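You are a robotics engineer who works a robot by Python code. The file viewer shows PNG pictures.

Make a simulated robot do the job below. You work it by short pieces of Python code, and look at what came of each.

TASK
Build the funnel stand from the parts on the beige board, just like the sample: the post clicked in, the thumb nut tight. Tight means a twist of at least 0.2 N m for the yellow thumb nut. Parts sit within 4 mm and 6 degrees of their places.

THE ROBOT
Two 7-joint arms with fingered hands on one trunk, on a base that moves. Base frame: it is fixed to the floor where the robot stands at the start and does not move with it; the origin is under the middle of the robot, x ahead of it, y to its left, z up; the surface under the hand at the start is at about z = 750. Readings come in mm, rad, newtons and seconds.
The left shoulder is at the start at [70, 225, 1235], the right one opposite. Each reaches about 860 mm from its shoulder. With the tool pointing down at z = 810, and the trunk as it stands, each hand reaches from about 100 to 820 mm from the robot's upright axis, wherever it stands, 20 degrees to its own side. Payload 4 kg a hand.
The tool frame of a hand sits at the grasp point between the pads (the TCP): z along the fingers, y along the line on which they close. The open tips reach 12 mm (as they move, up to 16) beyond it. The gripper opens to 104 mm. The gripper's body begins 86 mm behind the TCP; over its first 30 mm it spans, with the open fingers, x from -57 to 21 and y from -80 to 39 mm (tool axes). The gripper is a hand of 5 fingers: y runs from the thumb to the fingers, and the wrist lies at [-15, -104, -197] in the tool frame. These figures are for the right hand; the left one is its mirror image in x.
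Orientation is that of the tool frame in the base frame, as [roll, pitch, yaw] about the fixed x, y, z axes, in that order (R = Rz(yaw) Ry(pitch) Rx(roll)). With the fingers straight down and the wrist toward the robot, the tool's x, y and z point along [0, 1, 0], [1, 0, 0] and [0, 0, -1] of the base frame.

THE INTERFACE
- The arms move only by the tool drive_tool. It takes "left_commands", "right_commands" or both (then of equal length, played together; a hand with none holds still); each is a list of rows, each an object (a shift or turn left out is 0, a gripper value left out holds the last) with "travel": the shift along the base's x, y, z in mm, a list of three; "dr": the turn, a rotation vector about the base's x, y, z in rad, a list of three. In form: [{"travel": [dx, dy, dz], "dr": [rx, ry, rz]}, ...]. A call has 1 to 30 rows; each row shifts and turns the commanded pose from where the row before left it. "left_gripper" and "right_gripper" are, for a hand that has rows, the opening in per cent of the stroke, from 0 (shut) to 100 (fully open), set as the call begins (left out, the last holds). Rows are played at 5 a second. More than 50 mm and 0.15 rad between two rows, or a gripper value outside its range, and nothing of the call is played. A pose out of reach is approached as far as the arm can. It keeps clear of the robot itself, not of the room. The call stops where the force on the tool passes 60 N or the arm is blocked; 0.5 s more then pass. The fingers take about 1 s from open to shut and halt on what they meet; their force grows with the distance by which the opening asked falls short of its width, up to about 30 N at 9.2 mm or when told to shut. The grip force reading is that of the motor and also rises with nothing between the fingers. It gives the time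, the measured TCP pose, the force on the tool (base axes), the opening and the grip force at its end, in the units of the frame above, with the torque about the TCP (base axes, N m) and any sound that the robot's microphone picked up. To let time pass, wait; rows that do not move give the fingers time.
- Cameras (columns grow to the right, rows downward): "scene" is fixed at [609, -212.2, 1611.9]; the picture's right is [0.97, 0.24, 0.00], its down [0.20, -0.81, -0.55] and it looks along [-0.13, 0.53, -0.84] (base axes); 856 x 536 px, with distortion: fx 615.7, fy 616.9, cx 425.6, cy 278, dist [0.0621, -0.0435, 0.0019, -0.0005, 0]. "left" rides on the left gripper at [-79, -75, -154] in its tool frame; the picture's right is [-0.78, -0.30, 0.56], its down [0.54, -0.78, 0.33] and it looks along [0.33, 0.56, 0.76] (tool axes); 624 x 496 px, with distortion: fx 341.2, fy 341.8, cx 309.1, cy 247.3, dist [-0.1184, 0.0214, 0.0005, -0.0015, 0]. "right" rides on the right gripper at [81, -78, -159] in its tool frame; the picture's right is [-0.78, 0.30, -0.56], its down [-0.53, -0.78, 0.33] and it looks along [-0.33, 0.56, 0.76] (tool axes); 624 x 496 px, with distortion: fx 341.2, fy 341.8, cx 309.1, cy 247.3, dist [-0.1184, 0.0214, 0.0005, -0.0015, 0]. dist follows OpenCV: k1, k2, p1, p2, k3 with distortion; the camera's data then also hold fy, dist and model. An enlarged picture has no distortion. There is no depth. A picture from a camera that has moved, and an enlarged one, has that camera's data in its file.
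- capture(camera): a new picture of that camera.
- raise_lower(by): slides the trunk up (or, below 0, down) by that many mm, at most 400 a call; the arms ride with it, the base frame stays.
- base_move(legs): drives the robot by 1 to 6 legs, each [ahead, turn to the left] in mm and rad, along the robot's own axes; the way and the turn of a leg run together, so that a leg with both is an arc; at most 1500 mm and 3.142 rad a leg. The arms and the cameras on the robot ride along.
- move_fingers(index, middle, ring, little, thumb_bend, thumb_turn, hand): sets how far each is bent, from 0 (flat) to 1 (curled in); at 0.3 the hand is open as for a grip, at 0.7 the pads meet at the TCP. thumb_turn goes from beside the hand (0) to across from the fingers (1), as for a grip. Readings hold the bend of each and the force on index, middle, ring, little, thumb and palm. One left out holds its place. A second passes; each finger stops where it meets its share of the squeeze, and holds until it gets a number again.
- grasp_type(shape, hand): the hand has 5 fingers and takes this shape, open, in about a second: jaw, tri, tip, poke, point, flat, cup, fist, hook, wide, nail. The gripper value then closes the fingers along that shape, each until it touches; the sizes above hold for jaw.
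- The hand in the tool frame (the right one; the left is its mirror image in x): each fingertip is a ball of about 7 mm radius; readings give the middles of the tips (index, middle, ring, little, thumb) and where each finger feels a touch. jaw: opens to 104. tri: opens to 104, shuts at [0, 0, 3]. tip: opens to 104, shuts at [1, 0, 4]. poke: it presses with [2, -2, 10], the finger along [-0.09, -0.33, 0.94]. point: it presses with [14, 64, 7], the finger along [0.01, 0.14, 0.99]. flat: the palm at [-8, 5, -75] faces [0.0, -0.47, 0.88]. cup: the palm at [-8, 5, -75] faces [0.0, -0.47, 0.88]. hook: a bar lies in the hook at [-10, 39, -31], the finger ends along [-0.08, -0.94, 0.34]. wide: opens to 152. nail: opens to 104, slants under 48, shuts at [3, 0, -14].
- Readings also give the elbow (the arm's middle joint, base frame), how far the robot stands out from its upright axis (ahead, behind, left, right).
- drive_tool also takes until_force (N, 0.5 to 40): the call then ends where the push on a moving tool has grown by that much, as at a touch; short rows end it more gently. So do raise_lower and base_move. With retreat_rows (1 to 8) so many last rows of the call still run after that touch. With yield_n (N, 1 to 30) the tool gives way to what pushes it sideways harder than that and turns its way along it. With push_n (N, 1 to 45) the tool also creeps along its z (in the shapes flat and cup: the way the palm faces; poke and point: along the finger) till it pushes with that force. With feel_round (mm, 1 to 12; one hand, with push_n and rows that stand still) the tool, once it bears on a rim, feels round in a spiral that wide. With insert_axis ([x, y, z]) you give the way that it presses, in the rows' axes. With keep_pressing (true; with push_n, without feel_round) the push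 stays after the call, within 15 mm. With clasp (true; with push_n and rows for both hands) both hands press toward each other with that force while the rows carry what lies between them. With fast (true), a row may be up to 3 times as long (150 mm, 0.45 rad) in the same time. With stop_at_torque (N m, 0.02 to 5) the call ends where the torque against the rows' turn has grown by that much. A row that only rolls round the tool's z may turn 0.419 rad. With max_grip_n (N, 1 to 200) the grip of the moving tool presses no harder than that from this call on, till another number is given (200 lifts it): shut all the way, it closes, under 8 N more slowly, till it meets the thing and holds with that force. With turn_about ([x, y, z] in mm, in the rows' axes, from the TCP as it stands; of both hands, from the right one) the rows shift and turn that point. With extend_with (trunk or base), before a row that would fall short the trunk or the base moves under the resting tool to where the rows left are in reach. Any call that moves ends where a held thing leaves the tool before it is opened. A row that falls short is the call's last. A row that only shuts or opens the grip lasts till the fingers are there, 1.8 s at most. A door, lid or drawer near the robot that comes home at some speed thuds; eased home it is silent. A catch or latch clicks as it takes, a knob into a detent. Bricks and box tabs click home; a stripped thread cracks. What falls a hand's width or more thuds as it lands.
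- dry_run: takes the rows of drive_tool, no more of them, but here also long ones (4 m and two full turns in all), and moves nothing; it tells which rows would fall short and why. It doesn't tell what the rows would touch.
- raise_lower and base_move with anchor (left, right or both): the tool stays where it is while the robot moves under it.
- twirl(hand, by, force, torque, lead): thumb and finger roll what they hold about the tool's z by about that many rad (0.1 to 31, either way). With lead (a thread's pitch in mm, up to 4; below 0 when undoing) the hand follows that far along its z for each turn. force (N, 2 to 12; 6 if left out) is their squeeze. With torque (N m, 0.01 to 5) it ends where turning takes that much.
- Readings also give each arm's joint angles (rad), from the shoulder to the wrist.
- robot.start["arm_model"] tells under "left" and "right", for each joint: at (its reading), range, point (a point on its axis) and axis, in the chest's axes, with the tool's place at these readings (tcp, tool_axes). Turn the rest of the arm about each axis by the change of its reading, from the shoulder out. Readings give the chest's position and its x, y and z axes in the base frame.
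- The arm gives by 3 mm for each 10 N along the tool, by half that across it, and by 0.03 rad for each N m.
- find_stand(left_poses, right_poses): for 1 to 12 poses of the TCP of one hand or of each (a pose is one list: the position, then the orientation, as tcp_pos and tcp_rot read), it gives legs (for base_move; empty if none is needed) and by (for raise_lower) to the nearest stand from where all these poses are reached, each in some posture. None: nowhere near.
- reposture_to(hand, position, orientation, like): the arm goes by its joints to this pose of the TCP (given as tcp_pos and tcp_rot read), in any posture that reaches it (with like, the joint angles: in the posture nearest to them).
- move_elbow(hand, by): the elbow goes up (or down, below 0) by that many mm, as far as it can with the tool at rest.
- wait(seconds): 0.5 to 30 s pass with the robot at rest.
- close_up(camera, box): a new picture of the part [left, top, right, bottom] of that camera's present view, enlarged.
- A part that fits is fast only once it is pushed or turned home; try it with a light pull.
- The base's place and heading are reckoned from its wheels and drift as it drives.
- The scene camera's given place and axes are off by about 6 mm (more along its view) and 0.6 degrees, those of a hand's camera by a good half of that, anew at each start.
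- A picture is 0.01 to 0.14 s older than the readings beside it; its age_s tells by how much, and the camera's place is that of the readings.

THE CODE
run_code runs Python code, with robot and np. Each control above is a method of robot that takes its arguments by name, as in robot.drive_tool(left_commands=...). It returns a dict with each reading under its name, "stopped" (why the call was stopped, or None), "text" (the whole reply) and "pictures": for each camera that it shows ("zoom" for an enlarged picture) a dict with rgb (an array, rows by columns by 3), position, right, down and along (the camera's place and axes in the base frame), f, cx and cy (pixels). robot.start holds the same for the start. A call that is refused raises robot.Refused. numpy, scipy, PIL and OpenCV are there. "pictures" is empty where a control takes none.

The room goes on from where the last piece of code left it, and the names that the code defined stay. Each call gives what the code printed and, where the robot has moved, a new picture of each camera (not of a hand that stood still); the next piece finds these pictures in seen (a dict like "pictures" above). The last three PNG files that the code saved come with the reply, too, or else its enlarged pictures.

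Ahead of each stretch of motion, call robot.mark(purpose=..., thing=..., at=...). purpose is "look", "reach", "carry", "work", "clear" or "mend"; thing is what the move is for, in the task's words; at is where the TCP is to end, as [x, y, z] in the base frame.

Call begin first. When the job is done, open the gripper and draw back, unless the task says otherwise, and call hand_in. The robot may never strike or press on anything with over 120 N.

Request:
begin()

```text
The code runs in /workdir/runs/start0.
t: 0.0
left_tcp_pos: [383.3, 423.9, 1074.9]
left_tcp_rot: [3.141, -0.001, 1.57]
left_force: [0.2, -0.4, 0.2]
left_ft_torque: [-0.01, 0.01, 0.03]
left_gripper_width: 103.5
left_gripper_force: 0.1
left_shape: jaw
left_bend: [0.3, 0.3, 0.3, 0.3, 0.3, 0.97]
left_finger forces: [0.0, 0.0, 0.0, 0.0, 0.0, 0.0]
left_fingertips: [[-6.3, 57.5, 3.5], [11.4, 58.9, 4.0], [27.9, 60.2, -0.6], [43.5, 56.5, -18.5], [-0.3, -58.8, 1.3]]
left_joint angles: [-0.307, 1.075, 0.787, 2.288, 1.215, -1.59, 0.332]
left_elbow: [37.5, 520.7, 1091.0]
right_tcp_pos: [575.9, -31.8, 1046.8]
right_tcp_rot: [-3.141, 0.002, 1.57]
right_force: [-0.5, 0.7, 0.1]
right_ft_torque: [-0.02, 0.0, 0.0]
right_gripper_width: 103.6
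right_gripper_force: 0.1
right_shape: jaw
right_bend: [0.3, 0.3, 0.3, 0.3, 0.3, 0.97]
right_finger forces: [0.0, 0.0, 0.1, 0.1, 0.0, 0.1]
right_fingertips: [[5.9, 57.4, 3.0], [-10.9, 58.5, 3.7], [-28.0, 59.1, -0.1], [-43.2, 56.4, -19.3], [-0.2, -59.8, 1.5]]
right_joint angles: [1.258, 0.361, -1.152, 1.761, -2.438, 1.686, -1.995]
right_elbow: [372.1, -326.7, 1143.8]
trunk travel left (down, up): [-730.0, 210.0]
robot x, y, heading: [-0.3, 0.9, -0.005]
stands out: [652.0, 270.0, 595.0, 394.0]
chest position: [0.4, 0.2, 1233.9]
chest axes: [[1.0, 0.0, -0.0002], [0.0, 1.0, -0.0002], [0.0002, 0.0002, 1.0]]
at 0 s; pictures: scene, right, left
```

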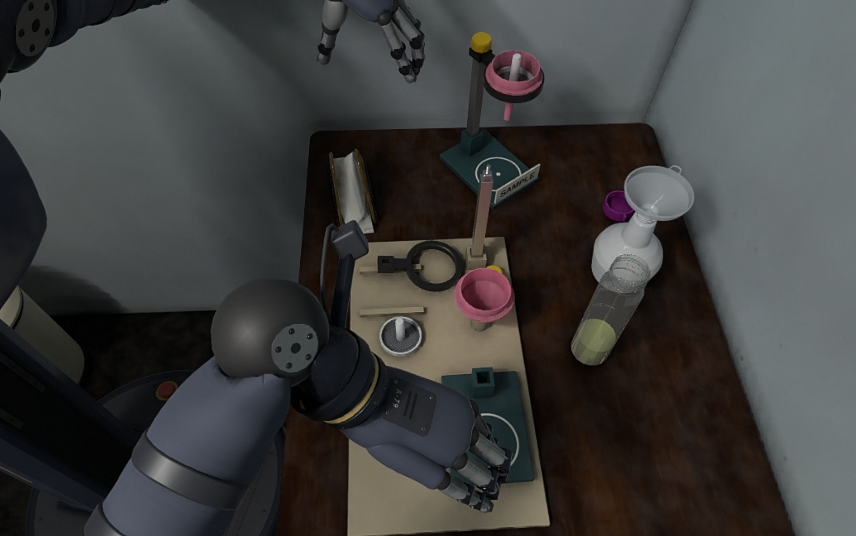

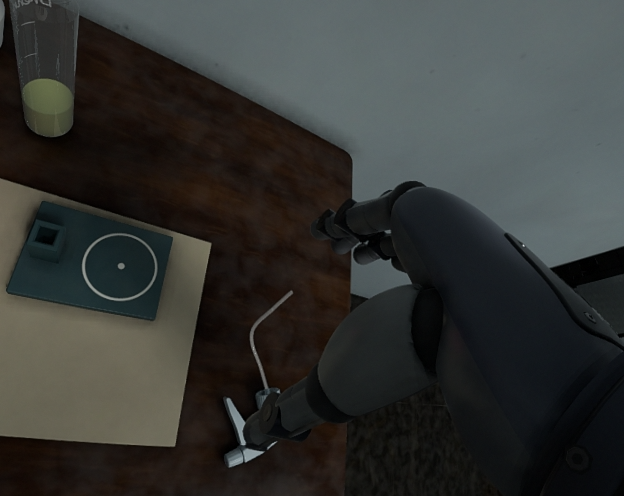

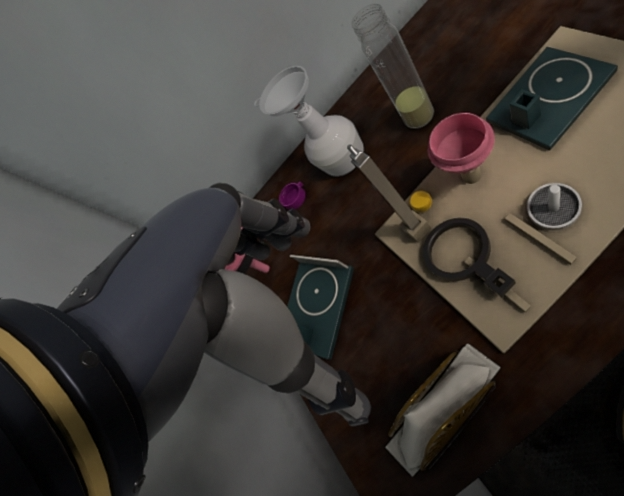

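```python
import numpy as np, cv2
from PIL import Image
print(robot.start.keys())
for k,v in robot.start['pictures'].items():
    print(k,{a:b for a,b in v.items() if a!='rgb'})
print(robot.start['arm_model'])
r=robot.close_up(camera='scene',box=[420,20,580,220])
print({a:b for a,b in r['pictures']['zoom'].items() if a!='rgb'}, r['pictures']['zoom']['rgb'].shape)
z_sample=r['pictures']['zoom']
r=robot.close_up(camera='scene',box=[345,150,545,370])
z_parts=r['pictures']['zoom']
r=robot.close_up(camera='left',box=[340,100,600,330])
z_lparts=r['pictures']['zoom']
```

```text
dict_keys(['stopped', 'text', 't', 'left_tcp_pos', 'left_tcp_rot', 'left_force', 'left_ft_torque', 'left_gripper_width', 'left_gripper_force', 'left_shape', 'left_bend', 'left_finger forces', 'left_fingertips', 'left_joint angles', 'left_elbow', 'right_tcp_pos', 'right_tcp_rot', 'right_force', 'right_ft_torque', 'right_gripper_width', 'right_gripper_force', 'right_shape', 'right_bend', 'right_finger forces', 'right_fingertips', 'right_joint angles', 'right_elbow', 'trunk travel left (down, up)', 'robot x, y, heading', 'stands out', 'chest position', 'chest axes', 'pictures', 'arm_model'])
scene {'position': array([ 609. , -212.2, 1611.9]), 'right': array([0.9715, 0.2369, 0.    ]), 'down': array([ 0.1984, -0.8134, -0.5468]), 'along': array([-0.1295,  0.5312, -0.8373]), 'f': 615.7, 'cx': 425.6, 'cy': 278.0, 'fy': 616.9, 'dist': array([ 0.0621, -0.0435,  0.0019, -0.0005,  0.    ]), 'model': 'radial', 'age_s': 0.027}
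right {'position': array([ 495.9,   50.1, 1205.6]), 'right': array([ 0.2967, -0.7762,  0.5562]), 'down': array([-0.7766, -0.5351, -0.3325]), 'along': array([ 0.5558, -0.3333, -0.7616]), 'f': 341.2, 'cx': 309.1, 'cy': 247.3, 'fy': 341.8, 'dist': array([-0.1184,  0.0214,  0.0005, -0.0015,  0.    ]), 'model': 'radial', 'age_s': 0.032}
left {'position': array([ 309.7,  346.3, 1229.6]), 'right': array([-0.2954, -0.7772, -0.5555]), 'down': array([-0.7767,  0.534 , -0.3341]), 'along': array([ 0.5564,  0.3328, -0.7614]), 'f': 341.2, 'cx': 309.1, 'cy': 247.3, 'fy': 341.8, 'dist': array([-0.1184,  0.0214,  0.0005, -0.0015,  0.    ]), 'model': 'radial', 'age_s': 0.026}
{'left': {'at': [-0.30665, 1.076, 0.78662, 2.28848, 1.21527, -1.59017, 0.33109], 'range': [[-1.15192, 2.96706], [-0.40143, 2.56563], [-2.56563, 2.56563], [0.03491, 2.51327], [-2.86234, 2.86234], [-2.00713, 2.00713], [-3.00197, 3.00197]], 'point': [[69.8, 154.8, 0.1], [69.8, 224.8, 0.1], [55.6, 311.9, -44.7], [39.8, 522.0, -141.6], [122.6, 507.4, -85.5], [279.3, 438.7, 37.8], [312.4, 438.7, -6.1]], 'axis': [[0.0, -1.0, -0.0002], [0.9534, 0.0, -0.3017], [0.1433, -0.8801, 0.4527], [0.4874, -0.3353, -0.8062], [-0.7431, 0.3255, -0.5847], [-0.2601, -0.9455, -0.1958], [-0.602, 0.0003, 0.7985]], 'slides': [False, False, False, False, False, False, False], 'tcp': [383.8, 423.7, -159.4], 'tool_axes': [[0.0005, 1.0, 0.0001], [1.0, -0.0005, 0.0002], [0.0002, 0.0001, -1.0]]}, 'right': {'at': [1.25751, 0.36181, -1.15174, 1.76069, -2.43822, 1.68529, -1.99404], 'range': [[-1.15192, 2.96706], [-0.40143, 2.56563], [-2.56563, 2.56563], [0.03491, 2.51327], [-2.86234, 2.86234], [-2.00713, 2.00713], [-3.00197, 3.00197]], 'point': [[69.8, -155.2, 0.1], [69.8, -225.2, 0.0], [157.9, -260.2, -28.5], [372.1, -324.9, -89.3], [416.7, -238.8, -60.4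], [470.9, -47.8, 10.6], [504.0, -47.8, -33.3]], 'axis': [[0.0, -1.0, -0.0002], [-0.308, 0.0002, -0.9514], [0.8898, -0.3538, -0.2881], [0.1443, -0.3808, 0.9133], [0.2572, 0.9057, 0.337], [-0.7281, 0.4109, -0.5486], [0.6018, 0.0001, -0.7986]], 'slides': [False, False, False, False, False, False, False], 'tcp': [575.4, -32.8, -186.6], 'tool_axes': [[0.0, 1.0, 0.0002], [1.0, 0.0, 0.0], [0.0, 0.0002, -1.0]]}}
{'position': array([ 609. , -212.2, 1611.9]), 'right': array([0.9715, 0.2369, 0.    ]), 'down': array([ 0.1984, -0.8134, -0.5468]), 'along': array([-0.1295,  0.5312, -0.8373]), 'f': 1669.3, 'cx': 226.9, 'cy': 693.1, 'age_s': 0.027} (537, 856, 3)
at 0 s; pictures: 002_zoom.png, 003_zoom.png, 004_zoom.png
```

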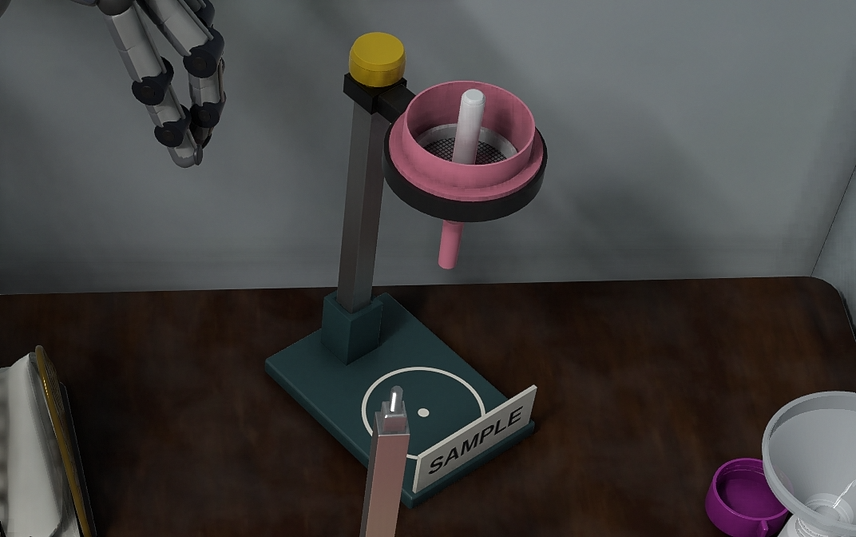

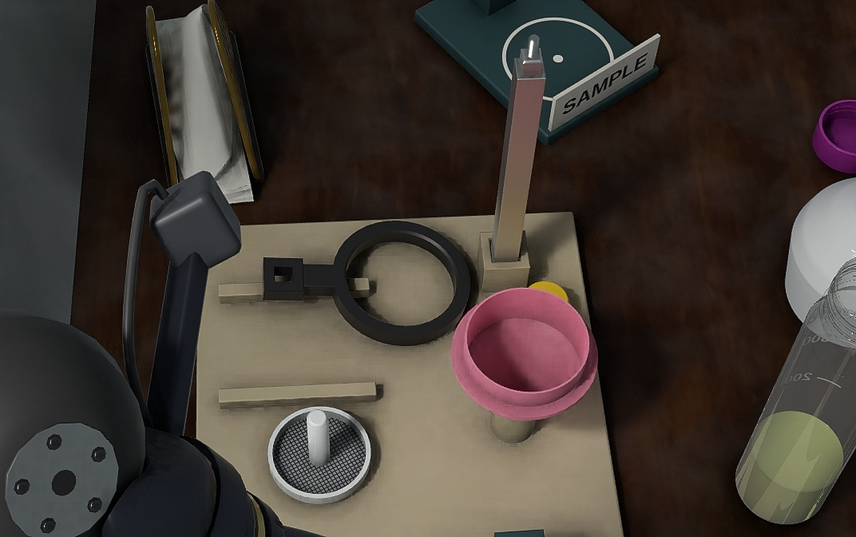

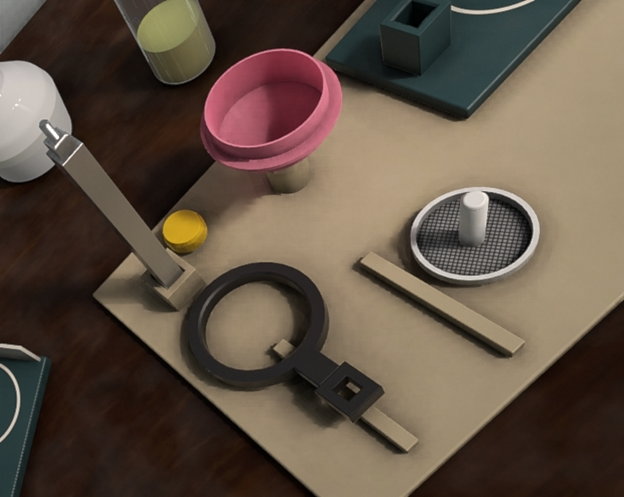

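```python
from scipy.spatial.transform import Rotation as Rot
from scipy.optimize import least_squares
np.set_printoptions(precision=2,suppress=True,linewidth=160)
def ray(c,u,v):
    f=c['f'];fy=c.get('fy',f)
    if 'dist' in c:
        K=np.array([[f,0,c['cx']],[0,fy,c['cy']],[0,0,1.]])
        x,y=cv2.undistortPointsIter(np.array([[[u,v]]],float),K,np.array(c['dist'],float),None,None,(3,50,1e-9))[0,0]
    else:
        x=(u-c['cx'])/f;y=(v-c['cy'])/fy
    d=x*np.array(c['right'])+y*np.array(c['down'])+np.array(c['along'])
    return np.array(c['position'],float),d/np.linalg.norm(d)
def proj(c,P):
    P=np.atleast_2d(np.array(P,float))-np.array(c['position'])
    x=P@c['right'];y=P@c['down'];z=P@c['along'];x=x/z;y=y/z
    if 'dist' in c:
        k1,k2,p1,p2,k3=c['dist'];r2=x*x+y*y;s=1+k1*r2+k2*r2**2+k3*r2**3
        x,y=x*s+2*p1*x*y+p2*(r2+2*x*x),y*s+p1*(r2+2*y*y)+2*p2*x*y
    return np.c_[x*c['f']+c['cx'],y*c.get('fy',c['f'])+c['cy']]
def onz(c,u,v,z):
    o,d=ray(c,u,v);return o+d*(z-o[2])/d[2]
def tri(*obs):
    A=np.zeros((3,3));b=np.zeros(3);R=[ray(*o) for o in obs]
    for o,d in R:
        M=np.eye(3)-np.outer(d,d);A+=M;b+=M@o
    p=np.linalg.solve(A,b)
    return p,[round(float(np.linalg.norm(np.cross(p-o,d))),1) for o,d in R]
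def zoom(cam,box):
    return robot.close_up(camera=cam,box=[int(x) for x in box])['pictures']['zoom']
def save(c,name,s=1):
    im=Image.fromarray(c['rgb'] if isinstance(c,dict) else c)
    if s!=1: im=im.resize((int(im.width*s),int(im.height*s)),Image.LANCZOS)
    im.save(name)
S0=robot.start['pictures']
zs_post=zoom('scene',[440,155,530,285])
zs_ring=zoom('scene',[350,225,480,306])
zs_fun=zoom('scene',[430,250,560,345])
```

```text
at 0 s; pictures: 005_zoom.png, 006_zoom.png, 007_zoom.png
```

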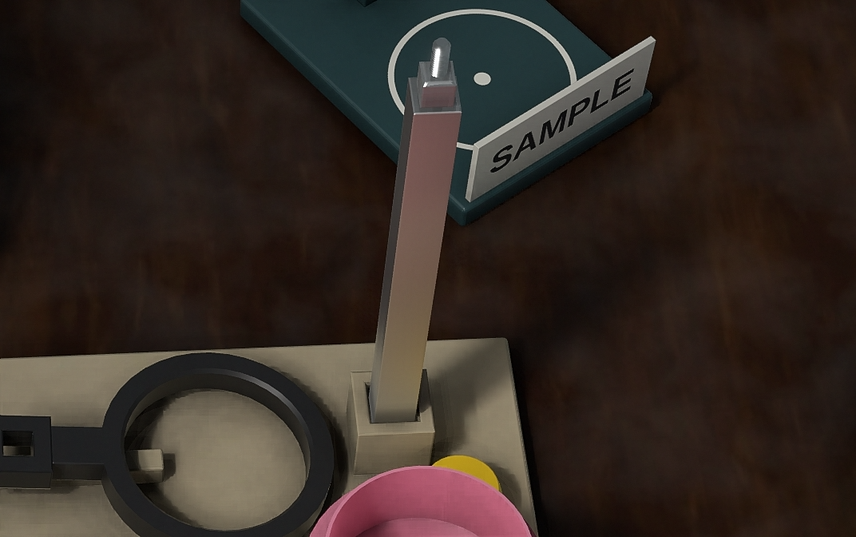

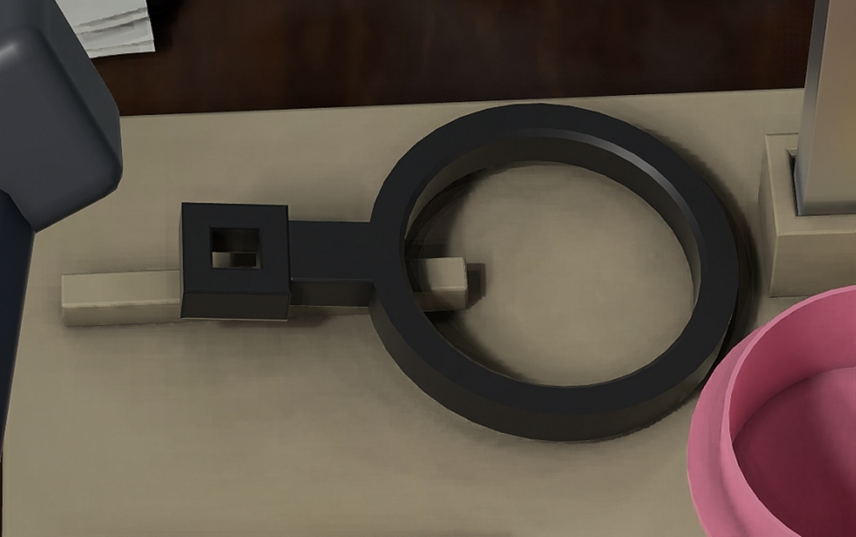

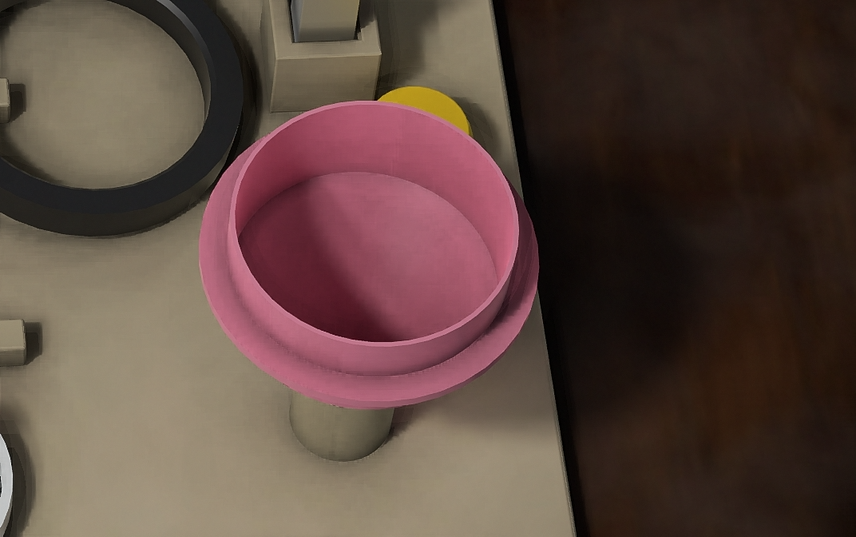

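```python
zl_post=zoom('left',[335,135,455,250])
zl_ring=zoom('left',[410,205,540,320])
zr_base=zoom('right',[0,190,180,335])
```

```text
at 0 s; pictures: 008_zoom.png, 009_zoom.png, 010_zoom.png
```

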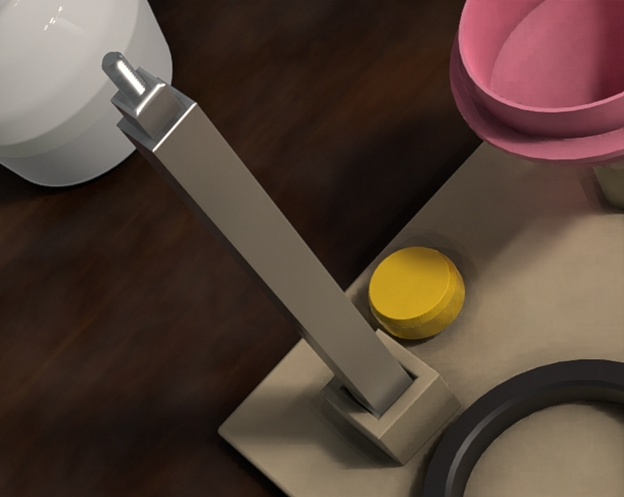

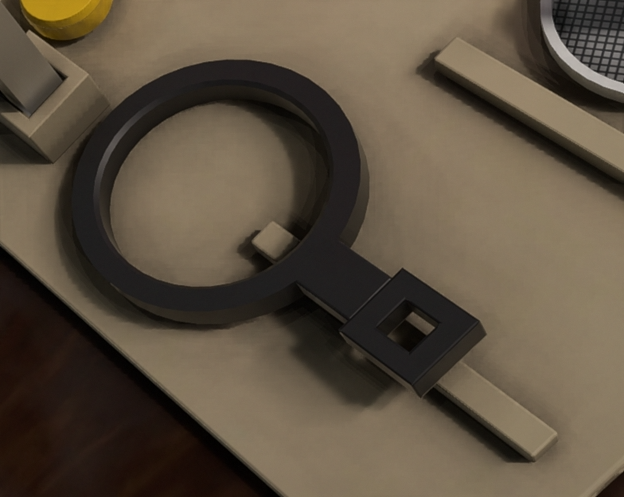

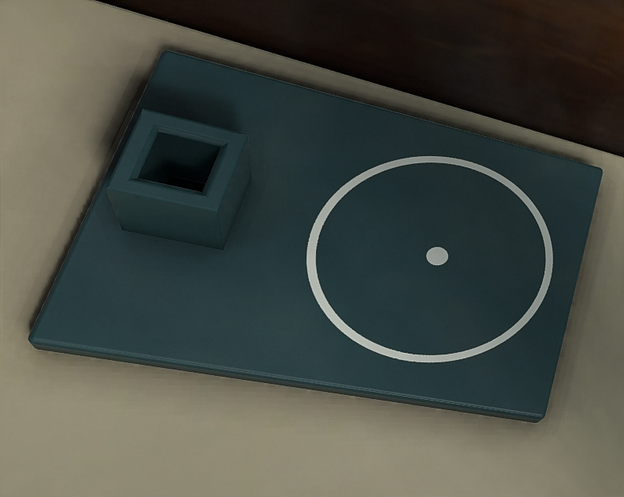

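```python
zs_samp=zoom('scene',[440,25,580,125])
zs_base=zoom('scene',[420,355,580,495])
zl_base=zoom('left',[480,35,624,160])
```

```text
at 0 s; pictures: 011_zoom.png, 012_zoom.png, 013_zoom.png
```

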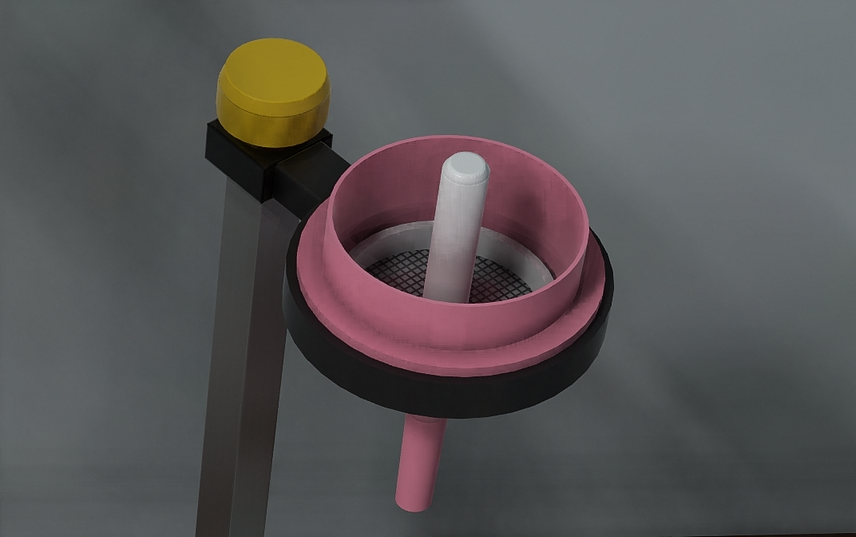

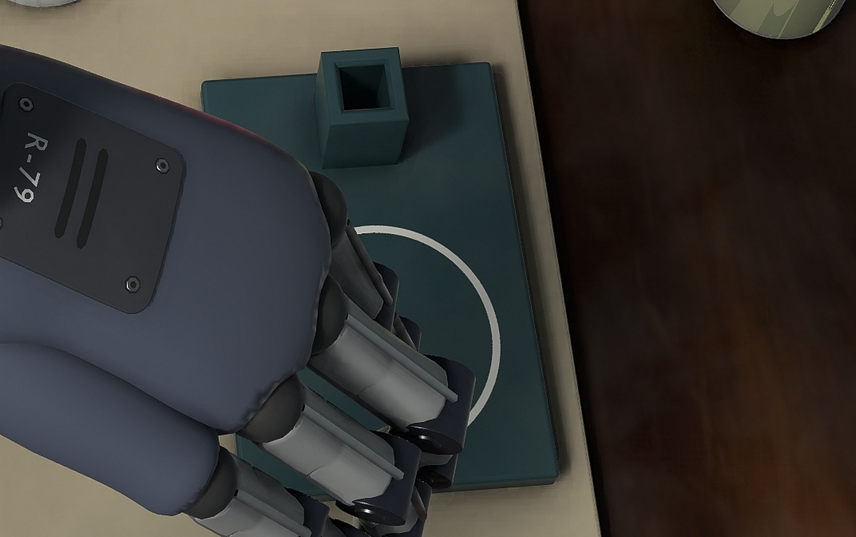

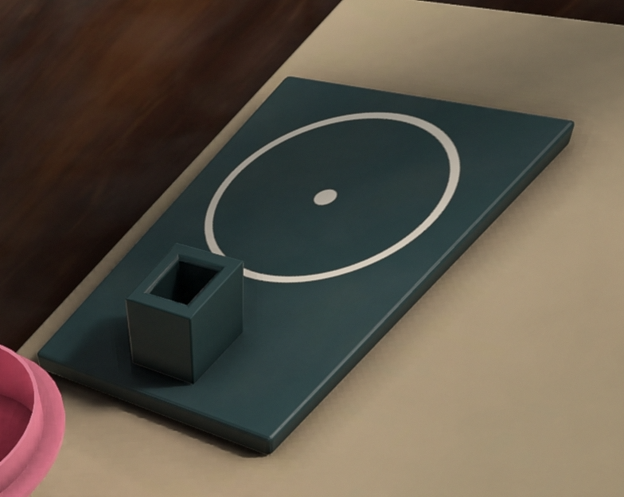

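```python
OBS={
'bTL':[(zs_base,202,82),(zr_base,29,340),(zl_base,272,440)],
'bTR':[(zs_base,490,63),(zr_base,166,50),(zl_base,38,357)],
'bBR':[(zs_base,558,476),(zr_base,602,168),(zl_base,289,77)],
'bBL':[(zr_base,544,416),(zl_base,573,122)],
'dot':[(zr_base,437,256),(zl_base,325,197)],
'sTL':[(zs_base,320,52),(zr_base,107,188),(zl_base,191,318)],
'sTR':[(zs_base,398,47),(zr_base,143,110),(zl_base,127,299)],
'sBR':[(zs_base,408,120),(zr_base,250,135),(zl_base,176,243)],
'sBL':[(zs_base,329,124),(zr_base,217,210),(zl_base,243,262)],
'rTL':[(zs_ring,182,203),(zl_ring,419,386)],
'rTR':[(zs_ring,288,205),(zl_ring,341,331)],
'rBR':[(zs_ring,290,291),(zl_ring,402,268)],
'rBL':[(zs_ring,183,291),(zl_ring,481,322)],
'hTL':[(zs_ring,210,227),(zl_ring,410,354)],
'hTR':[(zs_ring,260,228),(zl_ring,374,328)],
'hBR':[(zs_ring,261,268),(zl_ring,404,298)],
'hBL':[(zs_ring,211,268),(zl_ring,440,323)],
'stud':[(zs_post,441,43),(zl_post,112,60)],
'pBL':[(zs_post,412,113),(zl_post,196,103)],
'pTL':[(zs_post,408,78),(zl_post,154,151)],
'kBL':[(zs_post,358,435),(zl_post,439,374)],
'kTL':[(zs_post,351,373),(zl_post,384,437)],
'kBR':[(zs_post,433,431),(zl_post,378,330)],
'kTR':[(zs_post,426,369),(zl_post,324,391)],
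'brdTR':[(zs_post,507,338),(zl_post,219,431)],
'nut':[(zs_fun,422,122),(zl_post,410,283)],
'sievetop':[(z_parts,317,416),(z_lparts,476,199)],
}
for k,o in OBS.items():
    print(k,*tri(*o))
```

```text
bTL [546.99 161.68 775.19] [5.6, 1.1, 6.6]
bTR [650.38 195.79 772.31] [3.8, 0.6, 3.3]
bBR [700.39  49.19 767.77] [5.6, 1.1, 4.6]
bBL [600.33  16.81 767.37] [4.5, 4.5]
dot [634.5   83.15 771.02] [3.4, 3.4]
sTL [588.63 164.8  816.43] [4.9, 0.7, 5.5]
sTR [615.03 173.53 815.54] [4.1, 0.5, 4.5]
sBR [624.41 147.13 814.37] [4.9, 0.2, 5.1]
sBL [597.73 138.94 814.8 ] [5.4, 0.3, 5.7]
rTL [404.53 325.86 806.96] [5.9, 5.9]
rTR [428.36 333.91 803.22] [5.5, 5.5]
rBR [435.77 310.93 801.79] [6.2, 6.2]
rBL [411.97 303.41 804.19] [6.8, 6.8]
hTL [412.99 322.48 804.91] [6.5, 6.5]
hTR [424.21 326.04 803.4 ] [6.3, 6.3]
hBR [427.66 315.13 802.94] [6.4, 6.4]
hBL [416.6  311.58 804.19] [6.8, 6.8]
stud [552.43 372.97 996.49] [1.4, 1.4]
pBL [547.16 363.3  972.99] [0.3, 0.3]
pTL [542.77 377.37 973.55] [0.7, 0.7]
kBL [543.7  353.26 801.56] [3.0, 3.0]
kTL [534.5  378.78 804.11] [1.8, 1.8]
kBR [571.1  361.99 800.96] [2.5, 2.5]
kTR [562.28 387.95 803.09] [1.2, 1.2]
brdTR [589.5  431.27 775.18] [0.5, 0.5]
nut [586.08 346.09 792.89] [1.1, 1.1]
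sievetop [472.8  210.92 823.89] [6.4, 6.4]
at 0 s; pictures: none, as the robot has not moved
```

```python
zs_lh=zoom('scene',[300,5,443,95])
zs_brd=zoom('scene',[420,446,563,536])
zr_brd=zoom('right',[130,225,330,475])
T0=robot.start
def Rm(rot): return Rot.from_euler('xyz',rot).as_matrix()
for h,z in (('left',zs_lh),('right',zs_brd)):
    P=np.array(T0[h+'_tcp_pos'])+np.array(T0[h+'_fingertips'])@Rm(T0[h+'_tcp_rot']).T
    print(h,P,proj(z,P))
```

```text
left [[ 440.8   417.56 1071.43]
 [ 442.21  435.26 1070.95]
 [ 443.52  451.75 1075.56]
 [ 439.82  467.34 1093.48]
 [ 324.5   423.65 1073.56]] [[686.01 482.63]
 [712.   433.35]
 [735.56 369.58]
 [735.89 254.63]
 [186.21 374.39]]
right [[ 633.3   -25.95 1043.75]
 [ 634.39  -42.75 1043.09]
 [ 634.98  -59.85 1046.92]
 [ 632.28  -75.01 1066.15]
 [ 516.1   -31.96 1045.34]] [[ 473.43   64.77]
 [ 460.79  174.87]
 [ 446.93  281.72]
 [ 421.81  348.71]
 [-270.22  -77.49]]
at 0 s; pictures: 014_zoom.png, 015_zoom.png, 016_zoom.png
```

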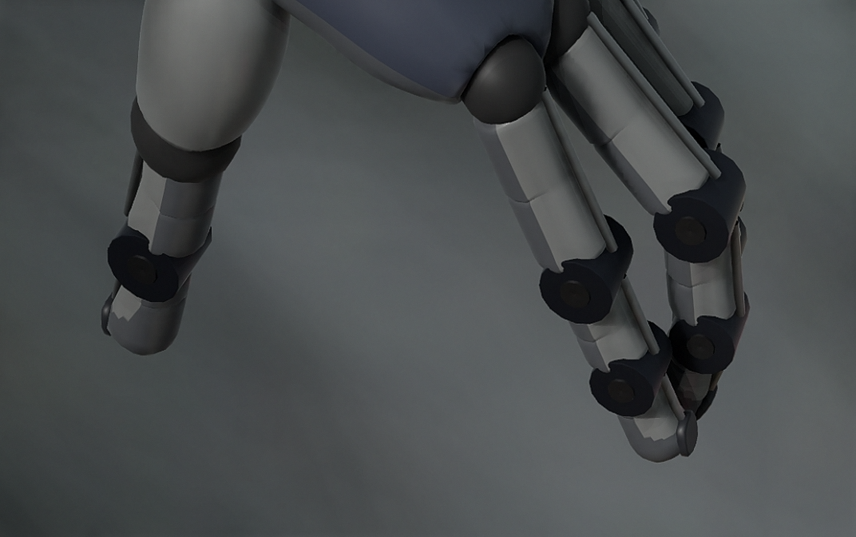

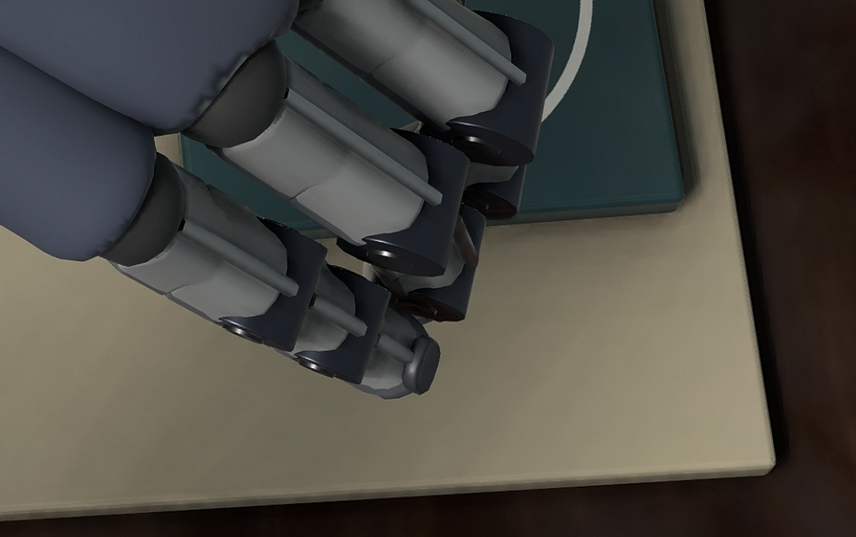

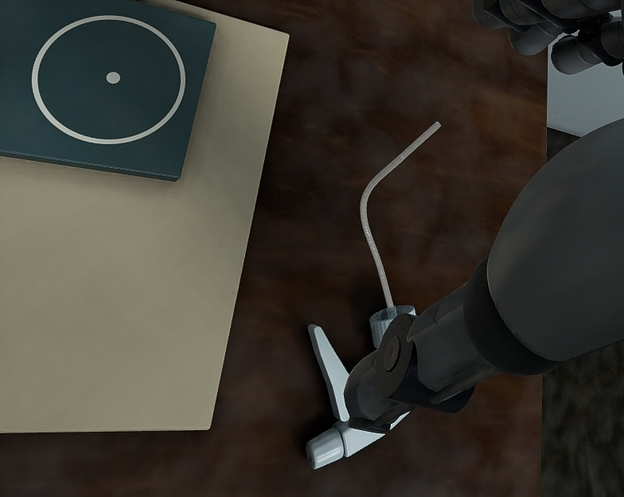

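```python
zl_f=zoom('left',[230,180,334,263])
zl_t=zoom('left',[290,360,394,443])
zr_f=zoom('right',[295,190,399,273])
for h,z in (('left',zl_f),('left',zl_t),('right',zr_f),('right',zr_brd)):
    P=np.array(T0[h+'_tcp_pos'])+np.array(T0[h+'_fingertips'])@Rm(T0[h+'_tcp_rot']).T
    print(h,z['f'],proj(z,P).tolist())
```

```text
left 2025.1 [[416.46393689191785, 300.8765178412914], [292.6471607844302, 381.003721849747], [154.01575621383762, 437.0391207946728], [-57.882791530017414, 487.4746623474339], [768.8313717575934, 1488.8990190889115]]
left 1862.1 [[68.15134901310569, -715.6196761284535], [-45.69943306666953, -641.9418989400948], [-173.17241635189026, -590.4167809827859], [-368.0152812740336, -544.0407887229487], [392.15678107244815, 376.7790694017393]]
right 2020.4 [[171.9302542338462, 233.65650881346332], [282.6896350182067, 309.81087924444887], [414.08194514552713, 374.05377577743394], [626.097654522031, 410.0361627176964], [-160.5946371669714, 1368.4014387778027]]
right 626.0 [[497.3132939766322, 8.259084595737505], [531.630940170955, 31.85472698823253], [572.3414856766482, 51.75972264733403], [638.0323558358698, 62.9084923090863], [394.2839027586002, 359.8480403261257]]
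at 0 s; pictures: 017_zoom.png, 018_zoom.png, 019_zoom.png
```

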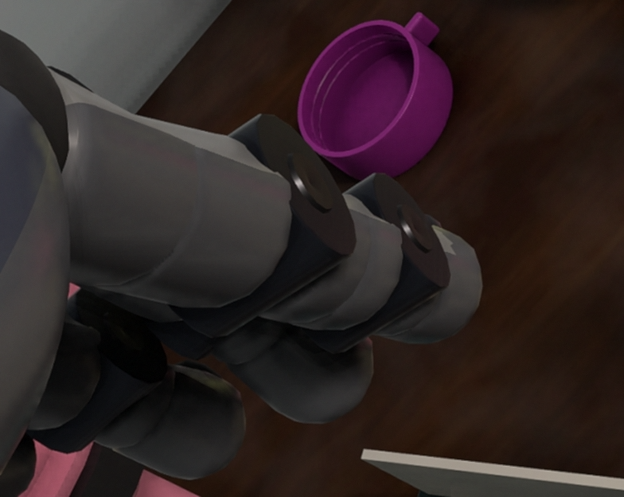

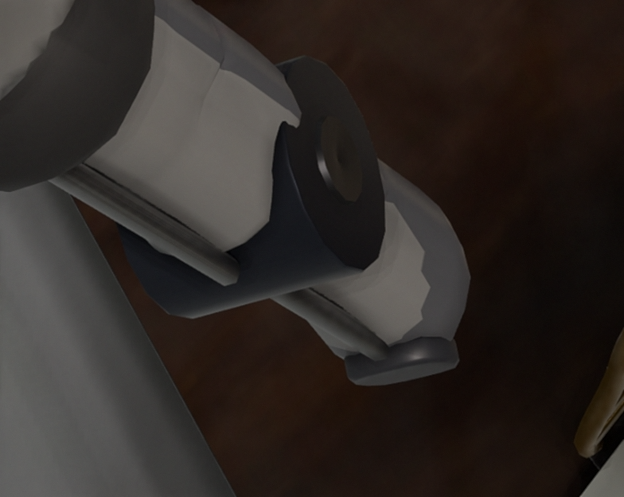

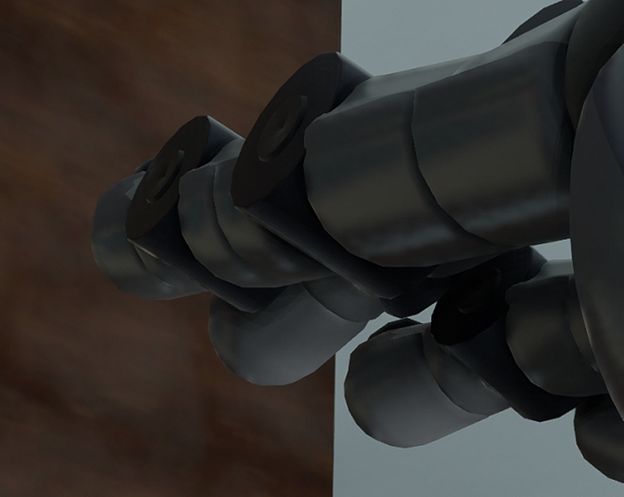

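```python
def tag(c,cam,rd=None):
    c['cam']=cam; return c
for c in (z_sample,z_parts,zs_post,zs_ring,zs_fun,zs_samp,zs_base,zs_lh,zs_brd,S0['scene']): tag(c,'scene')
for c in (z_lparts,zl_post,zl_ring,zl_base,zl_f,zl_t,S0['left']): tag(c,'left')
for c in (zr_base,zr_brd,zr_f,S0['right']): tag(c,'right')
CAL={'scene':np.zeros(6),'left':np.zeros(6),'right':np.zeros(6)}
def cor(c,cal=None):
    k=(cal or CAL)[c['cam']]
    A=np.c_[c['right'],c['down'],c['along']]
    u,s,vt=np.linalg.svd(A);A=u@vt
    d={a:b for a,b in c.items()}
    d['position']=np.array(c['position'])+A@k[:3]
    B=A@Rot.from_rotvec(k[3:]).as_matrix()
    d['right'],d['down'],d['along']=B.T
    return d
def tips(rd,h): return np.array(rd[h+'_tcp_pos'])+np.array(rd[h+'_fingertips'])@Rm(rd[h+'_tcp_rot']).T
TL=tips(T0,'left');TR=tips(T0,'right')
KNOWN=[(zs_lh,144,320,TL[4],1.5),(zs_lh,654,428,TL[0],1.2),(zs_brd,392,358,TR[3],2.5),
 (zl_f,418,281,TL[0],1.),(zl_f,310,360,TL[1],1.),(zl_f,185,418,TL[2],1.),(zl_t,390,290,TL[4],2.5),
 (zr_f,155,237,TR[0],1.),(zr_f,272,323,TR[1],1.),(zr_f,408,385,TR[2],1.),(zr_brd,376,393,TR[4],2.5)]
OBS['brdBR']=[(zs_brd,775,464),(zr_brd,289,35)]
OBS['brdTL']=[(S0['left'],503,351)]
OBS['brdBL']=[(zr_brd,210,429)]
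OBS['bBR']=[(zs_brd,683,198),(zr_base,602,168),(zl_base,289,77)]
SIG={'nut':2,'sievetop':1,'stud':1}
LEVEL=[['bTL','bTR','bBR','bBL','dot'],['sTL','sTR','sBR','sBL'],['kBL','kTL','kBR','kTR'],['brdTR','brdBR','brdTL','brdBL'],['pBL','pTL']]
def BA(verbose=True):
    names=list(OBS)
    P0=[]
    for n in names:
        o=[(cor(c),u,v) for c,u,v in OBS[n]]
        P0.append(tri(*o)[0] if len(o)>1 else onz(*o[0],757))
    x0=np.r_[CAL['scene'],CAL['left'],CAL['right'],np.ravel(P0)]
    def res(x):
        cal={'scene':x[:6],'left':x[6:12],'right':x[12:18]};P=dict(zip(names,x[18:].reshape(-1,3)))
        r=[]
        for k,s in (('scene',1),('left',.6),('right',.6)):
            r+=list(cal[k]/(s*np.array([4,4,8,.007,.007,.007])))
        cache={}
        def cc(c):
            if id(c) not in cache: cache[id(c)]=cor(c,cal)
            return cache[id(c)]
        def e(c,u,v,p,s):
            d=cc(c);z=(p-d['position'])@d['along']
            return list((proj(d,p)[0]-[u,v])*z/d['f']/s)
        for n in names:
            for c,u,v in OBS[n]: r+=e(c,u,v,P[n],SIG.get(n,.5))
        for c,u,v,p,s in KNOWN: r+=e(c,u,v,p,s)
        for g in LEVEL:
            z=np.array([P[n][2] for n in g]);r+=list((z-z.mean())/.3)
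        return np.array(r)
    s=least_squares(res,x0,x_scale=np.r_[[1,1,1,.001,.001,.001]*3,np.ones(len(x0)-18)],loss='soft_l1',f_scale=2)
    x=s.x;CAL.update({'scene':x[:6],'left':x[6:12],'right':x[12:18]})
    P=dict(zip(names,x[18:].reshape(-1,3)))
    if verbose:
        print('cost',s.cost)
        for k in CAL: print(k,CAL[k][:3],np.degrees(CAL[k][3:]))
        for n in names:
            o=[(cor(c),u,v) for c,u,v in OBS[n]]
            print(n,P[n],tri(*o)[1] if len(o)>1 else '')
        for c,u,v,p,sg in KNOWN:
            o,d=ray(cor(c),u,v);print('known',c['cam'],round(float(np.linalg.norm(np.cross(p-o,d))),1),end='; ')
    return P
PT=BA()
```

```text
cost 26.503895521907605
scene [ 2.79  0.79 14.53] [-0.37  0.36 -0.21]
left [  0.06   2.47 -15.  ] [ 0.05 -0.19 -0.03]
right [ 2.1  -1.55  9.33] [-0.14 -0.03 -0.03]
bTL [551.83 156.6  771.52] [0.0, 0.0, 0.0]
bTR [655.   190.46 771.26] [0.2, 0.3, 0.5]
bBR [702.48  44.67 771.52] [0.1, 0.6, 0.5]
bBL [600.23  11.25 771.38] [0.1, 0.1]
dot [635.81  76.35 771.59] [0.2, 0.2]
sTL [593.36 159.29 814.55] [0.1, 0.1, 0.2]
sTR [619.57 167.95 814.46] [0.3, 0.3, 0.1]
sBR [628.54 141.51 814.44] [0.2, 0.1, 0.3]
sBL [602.03 133.32 814.48] [0.3, 0.3, 0.1]
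rTL [407.42 325.55 790.03] [0.6, 0.6]
rTR [432.13 333.88 786.38] [0.2, 0.2]
rBR [439.72 309.71 786.94] [0.2, 0.2]
rBL [415.2  301.99 789.18] [0.0, 0.0]
hTL [416.3  322.04 788.41] [0.1, 0.1]
hTR [427.89 325.7  786.98] [0.3, 0.3]
hBR [431.41 314.2  787.49] [0.3, 0.3]
hBL [420.03 310.57 788.65] [0.3, 0.3]
stud [560.15 371.05 989.64] [0.1, 0.1]
pBL [554.7  361.36 965.23] [0.0, 0.0]
pTL [550.37 376.23 965.18] [0.0, 0.0]
kBL [550.2  352.8  789.08] [0.3, 0.3]
kTL [541.27 379.84 789.15] [0.5, 0.5]
kBR [578.06 361.63 789.11] [0.5, 0.5]
kTR [569.54 389.02 789.15] [0.4, 0.4]
brdTR [597.42 434.16 760.09] [0.1, 0.1]
nut [592.92 344.87 782.29] [1.1, 1.1]
sievetop [476.88 205.9  817.3 ] [0.3, 0.3]
brdBR [730.99  -3.17 760.14] [0.1, 0.1]
brdTL [352.98 358.41 760.11] 
brdBL [484.42 -79.52 760.11] 
known scene 0.5; known scene 0.6; known scene 1.3; known left 1.2; known left 0.4; known left 0.6; known left 2.6; known right 0.3; known right 0.6; known right 0.2; known right 2.2;
at 0 s; pictures: none, as the robot has not moved
```

```python
def circ(C,r,n=(0,0,1),N=120):
    n=np.array(n,float);n/=np.linalg.norm(n);a=np.cross([0,1,0],n);a/=np.linalg.norm(a);b=np.cross(n,a)
    t=np.linspace(0,2*np.pi,N);return np.array(C)+r*(np.outer(np.cos(t),a)+np.outer(np.sin(t),b))
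def fitcirc(obs,C0,r0,tilt=False,fixr=None,fixz=None):
    rays=[ray(cor(c),u,v) for c,pts in obs for u,v in pts]
    def res(x):
        C=x[:3];n=np.array([x[4],x[5],1.]) if tilt else np.array([0,0,1.]);n/=np.linalg.norm(n)
        r=[np.linalg.norm(o+d*((C-o)@n)/(d@n)-C)-x[3] for o,d in rays]
        if not tilt: r+=[x[4],x[5]]
        if fixr: r.append(10*(x[3]-fixr))
        if fixz: r.append(10*(x[2]-fixz))
        return r
    s=least_squares(res,np.r_[C0,r0,0,0]);return s.x,np.round(s.fun,1)
def overlay(c,curves,name,s=1.5,col=(0,255,0),gain=1.0):
    im=np.clip(c['rgb'].astype(float)*gain,0,255).astype(np.uint8)
    im=cv2.resize(im,None,fx=s,fy=s,interpolation=cv2.INTER_CUBIC);d=cor(c)
    for cu in curves:
        p=(proj(d,cu)+.5)*s-.5
        if len(p)==1: cv2.circle(im,tuple(np.round(p[0]).astype(int)),3,(255,0,0),1,cv2.LINE_AA)
        else: cv2.polylines(im,[np.round(p*16).astype(np.int32)],False,col,1,cv2.LINE_AA,4)
    if name: Image.fromarray(im).save(name)
    return im
ring,e=fitcirc([(zs_ring,[(540,103),(739,280),(565,413),(371,222),(374,282),(660,140),(440,128)]),(zl_ring,[(228,59),(361,180),(195,311),(72,210),(339,243),(298,279)])],[490,340,780],40,tilt=True);print('ring',ring,e,np.degrees(ring[4:]))
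fun,e=fitcirc([(zs_fun,[(365,100),(235,215),(390,343),(519,230),(270,133),(480,145),(290,308),(480,308)]),(z_lparts,[(280,48),(329,85),(250,147),(204,118),(230,66),(300,130)])],[570,280,850],28);print('funnel rim',fun,e)
fl,e=fitcirc([(zs_fun,[(199,250),(539,265),(375,400),(250,353),(490,360)]),(z_lparts,[(342,95),(250,168),(202,130)])],[570,280,840],34);print('funnel flange',fl,e)
nut,e=fitcirc([(zs_fun,[(412,86),(469,128),(378,100),(450,98)]),(zl_post,[(415,247),(451,280),(407,320),(369,288)])],[592,345,780],12);print('nut top',nut,e)
sv,e=fitcirc([(z_parts,[(318,406),(268,450),(371,452),(320,497)]),(z_lparts,[(483,187),(539,228),(470,279),(411,237)])],[477,206,770],27);print('sieve rim',sv,e)
overlay(zs_ring,[circ(ring[:3],ring[3],[ring[4],ring[5],1])],'a.png',gain=1.6)
overlay(zl_ring,[circ(ring[:3],ring[3],[ring[4],ring[5],1])],'b.png',gain=1.6)
overlay(z_lparts,[circ(fun[:3],fun[3]),circ(fl[:3],fl[3]),circ(nut[:3],nut[3]),circ(sv[:3],sv[3])],'c.png',s=2)
```

```text
ring [497.69 340.54 778.92  45.6    0.1    0.02] [ 0.   0.  -0.1 -0.1 -0.1 -0.3  0.1 -0.  -0.  -0.1  0.3  0.7 -0.3] [5.79 1.4 ]
funnel rim [588.9  260.24 863.27  35.86   0.     0.  ] [-0.5 -1.2 -0.2 -0.  -0.3 -0.6 -1.9 -0.4  0.2  1.9  0.3  0.4  0.9  1.6  0.   0. ]
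funnel flange [588.74 259.63 848.17  42.48   0.     0.  ] [ 0.1  0.5  0.   0.  -0.3 -0.1  0.1 -0.3  0.   0. ]
nut top [592.91 344.38 780.6   14.56   0.     0.  ] [ 0.  -0.2 -0.1 -0.2  0.1  0.  -0.   0.4  0.   0. ]
sieve rim [477.48 206.21 773.22  31.44   0.     0.  ] [-0.   0.3  0.2  0.  -0.1 -0.1 -0.2 -0.1  0.   0. ]
at 0 s; pictures: a.png, b.png, c.png
```

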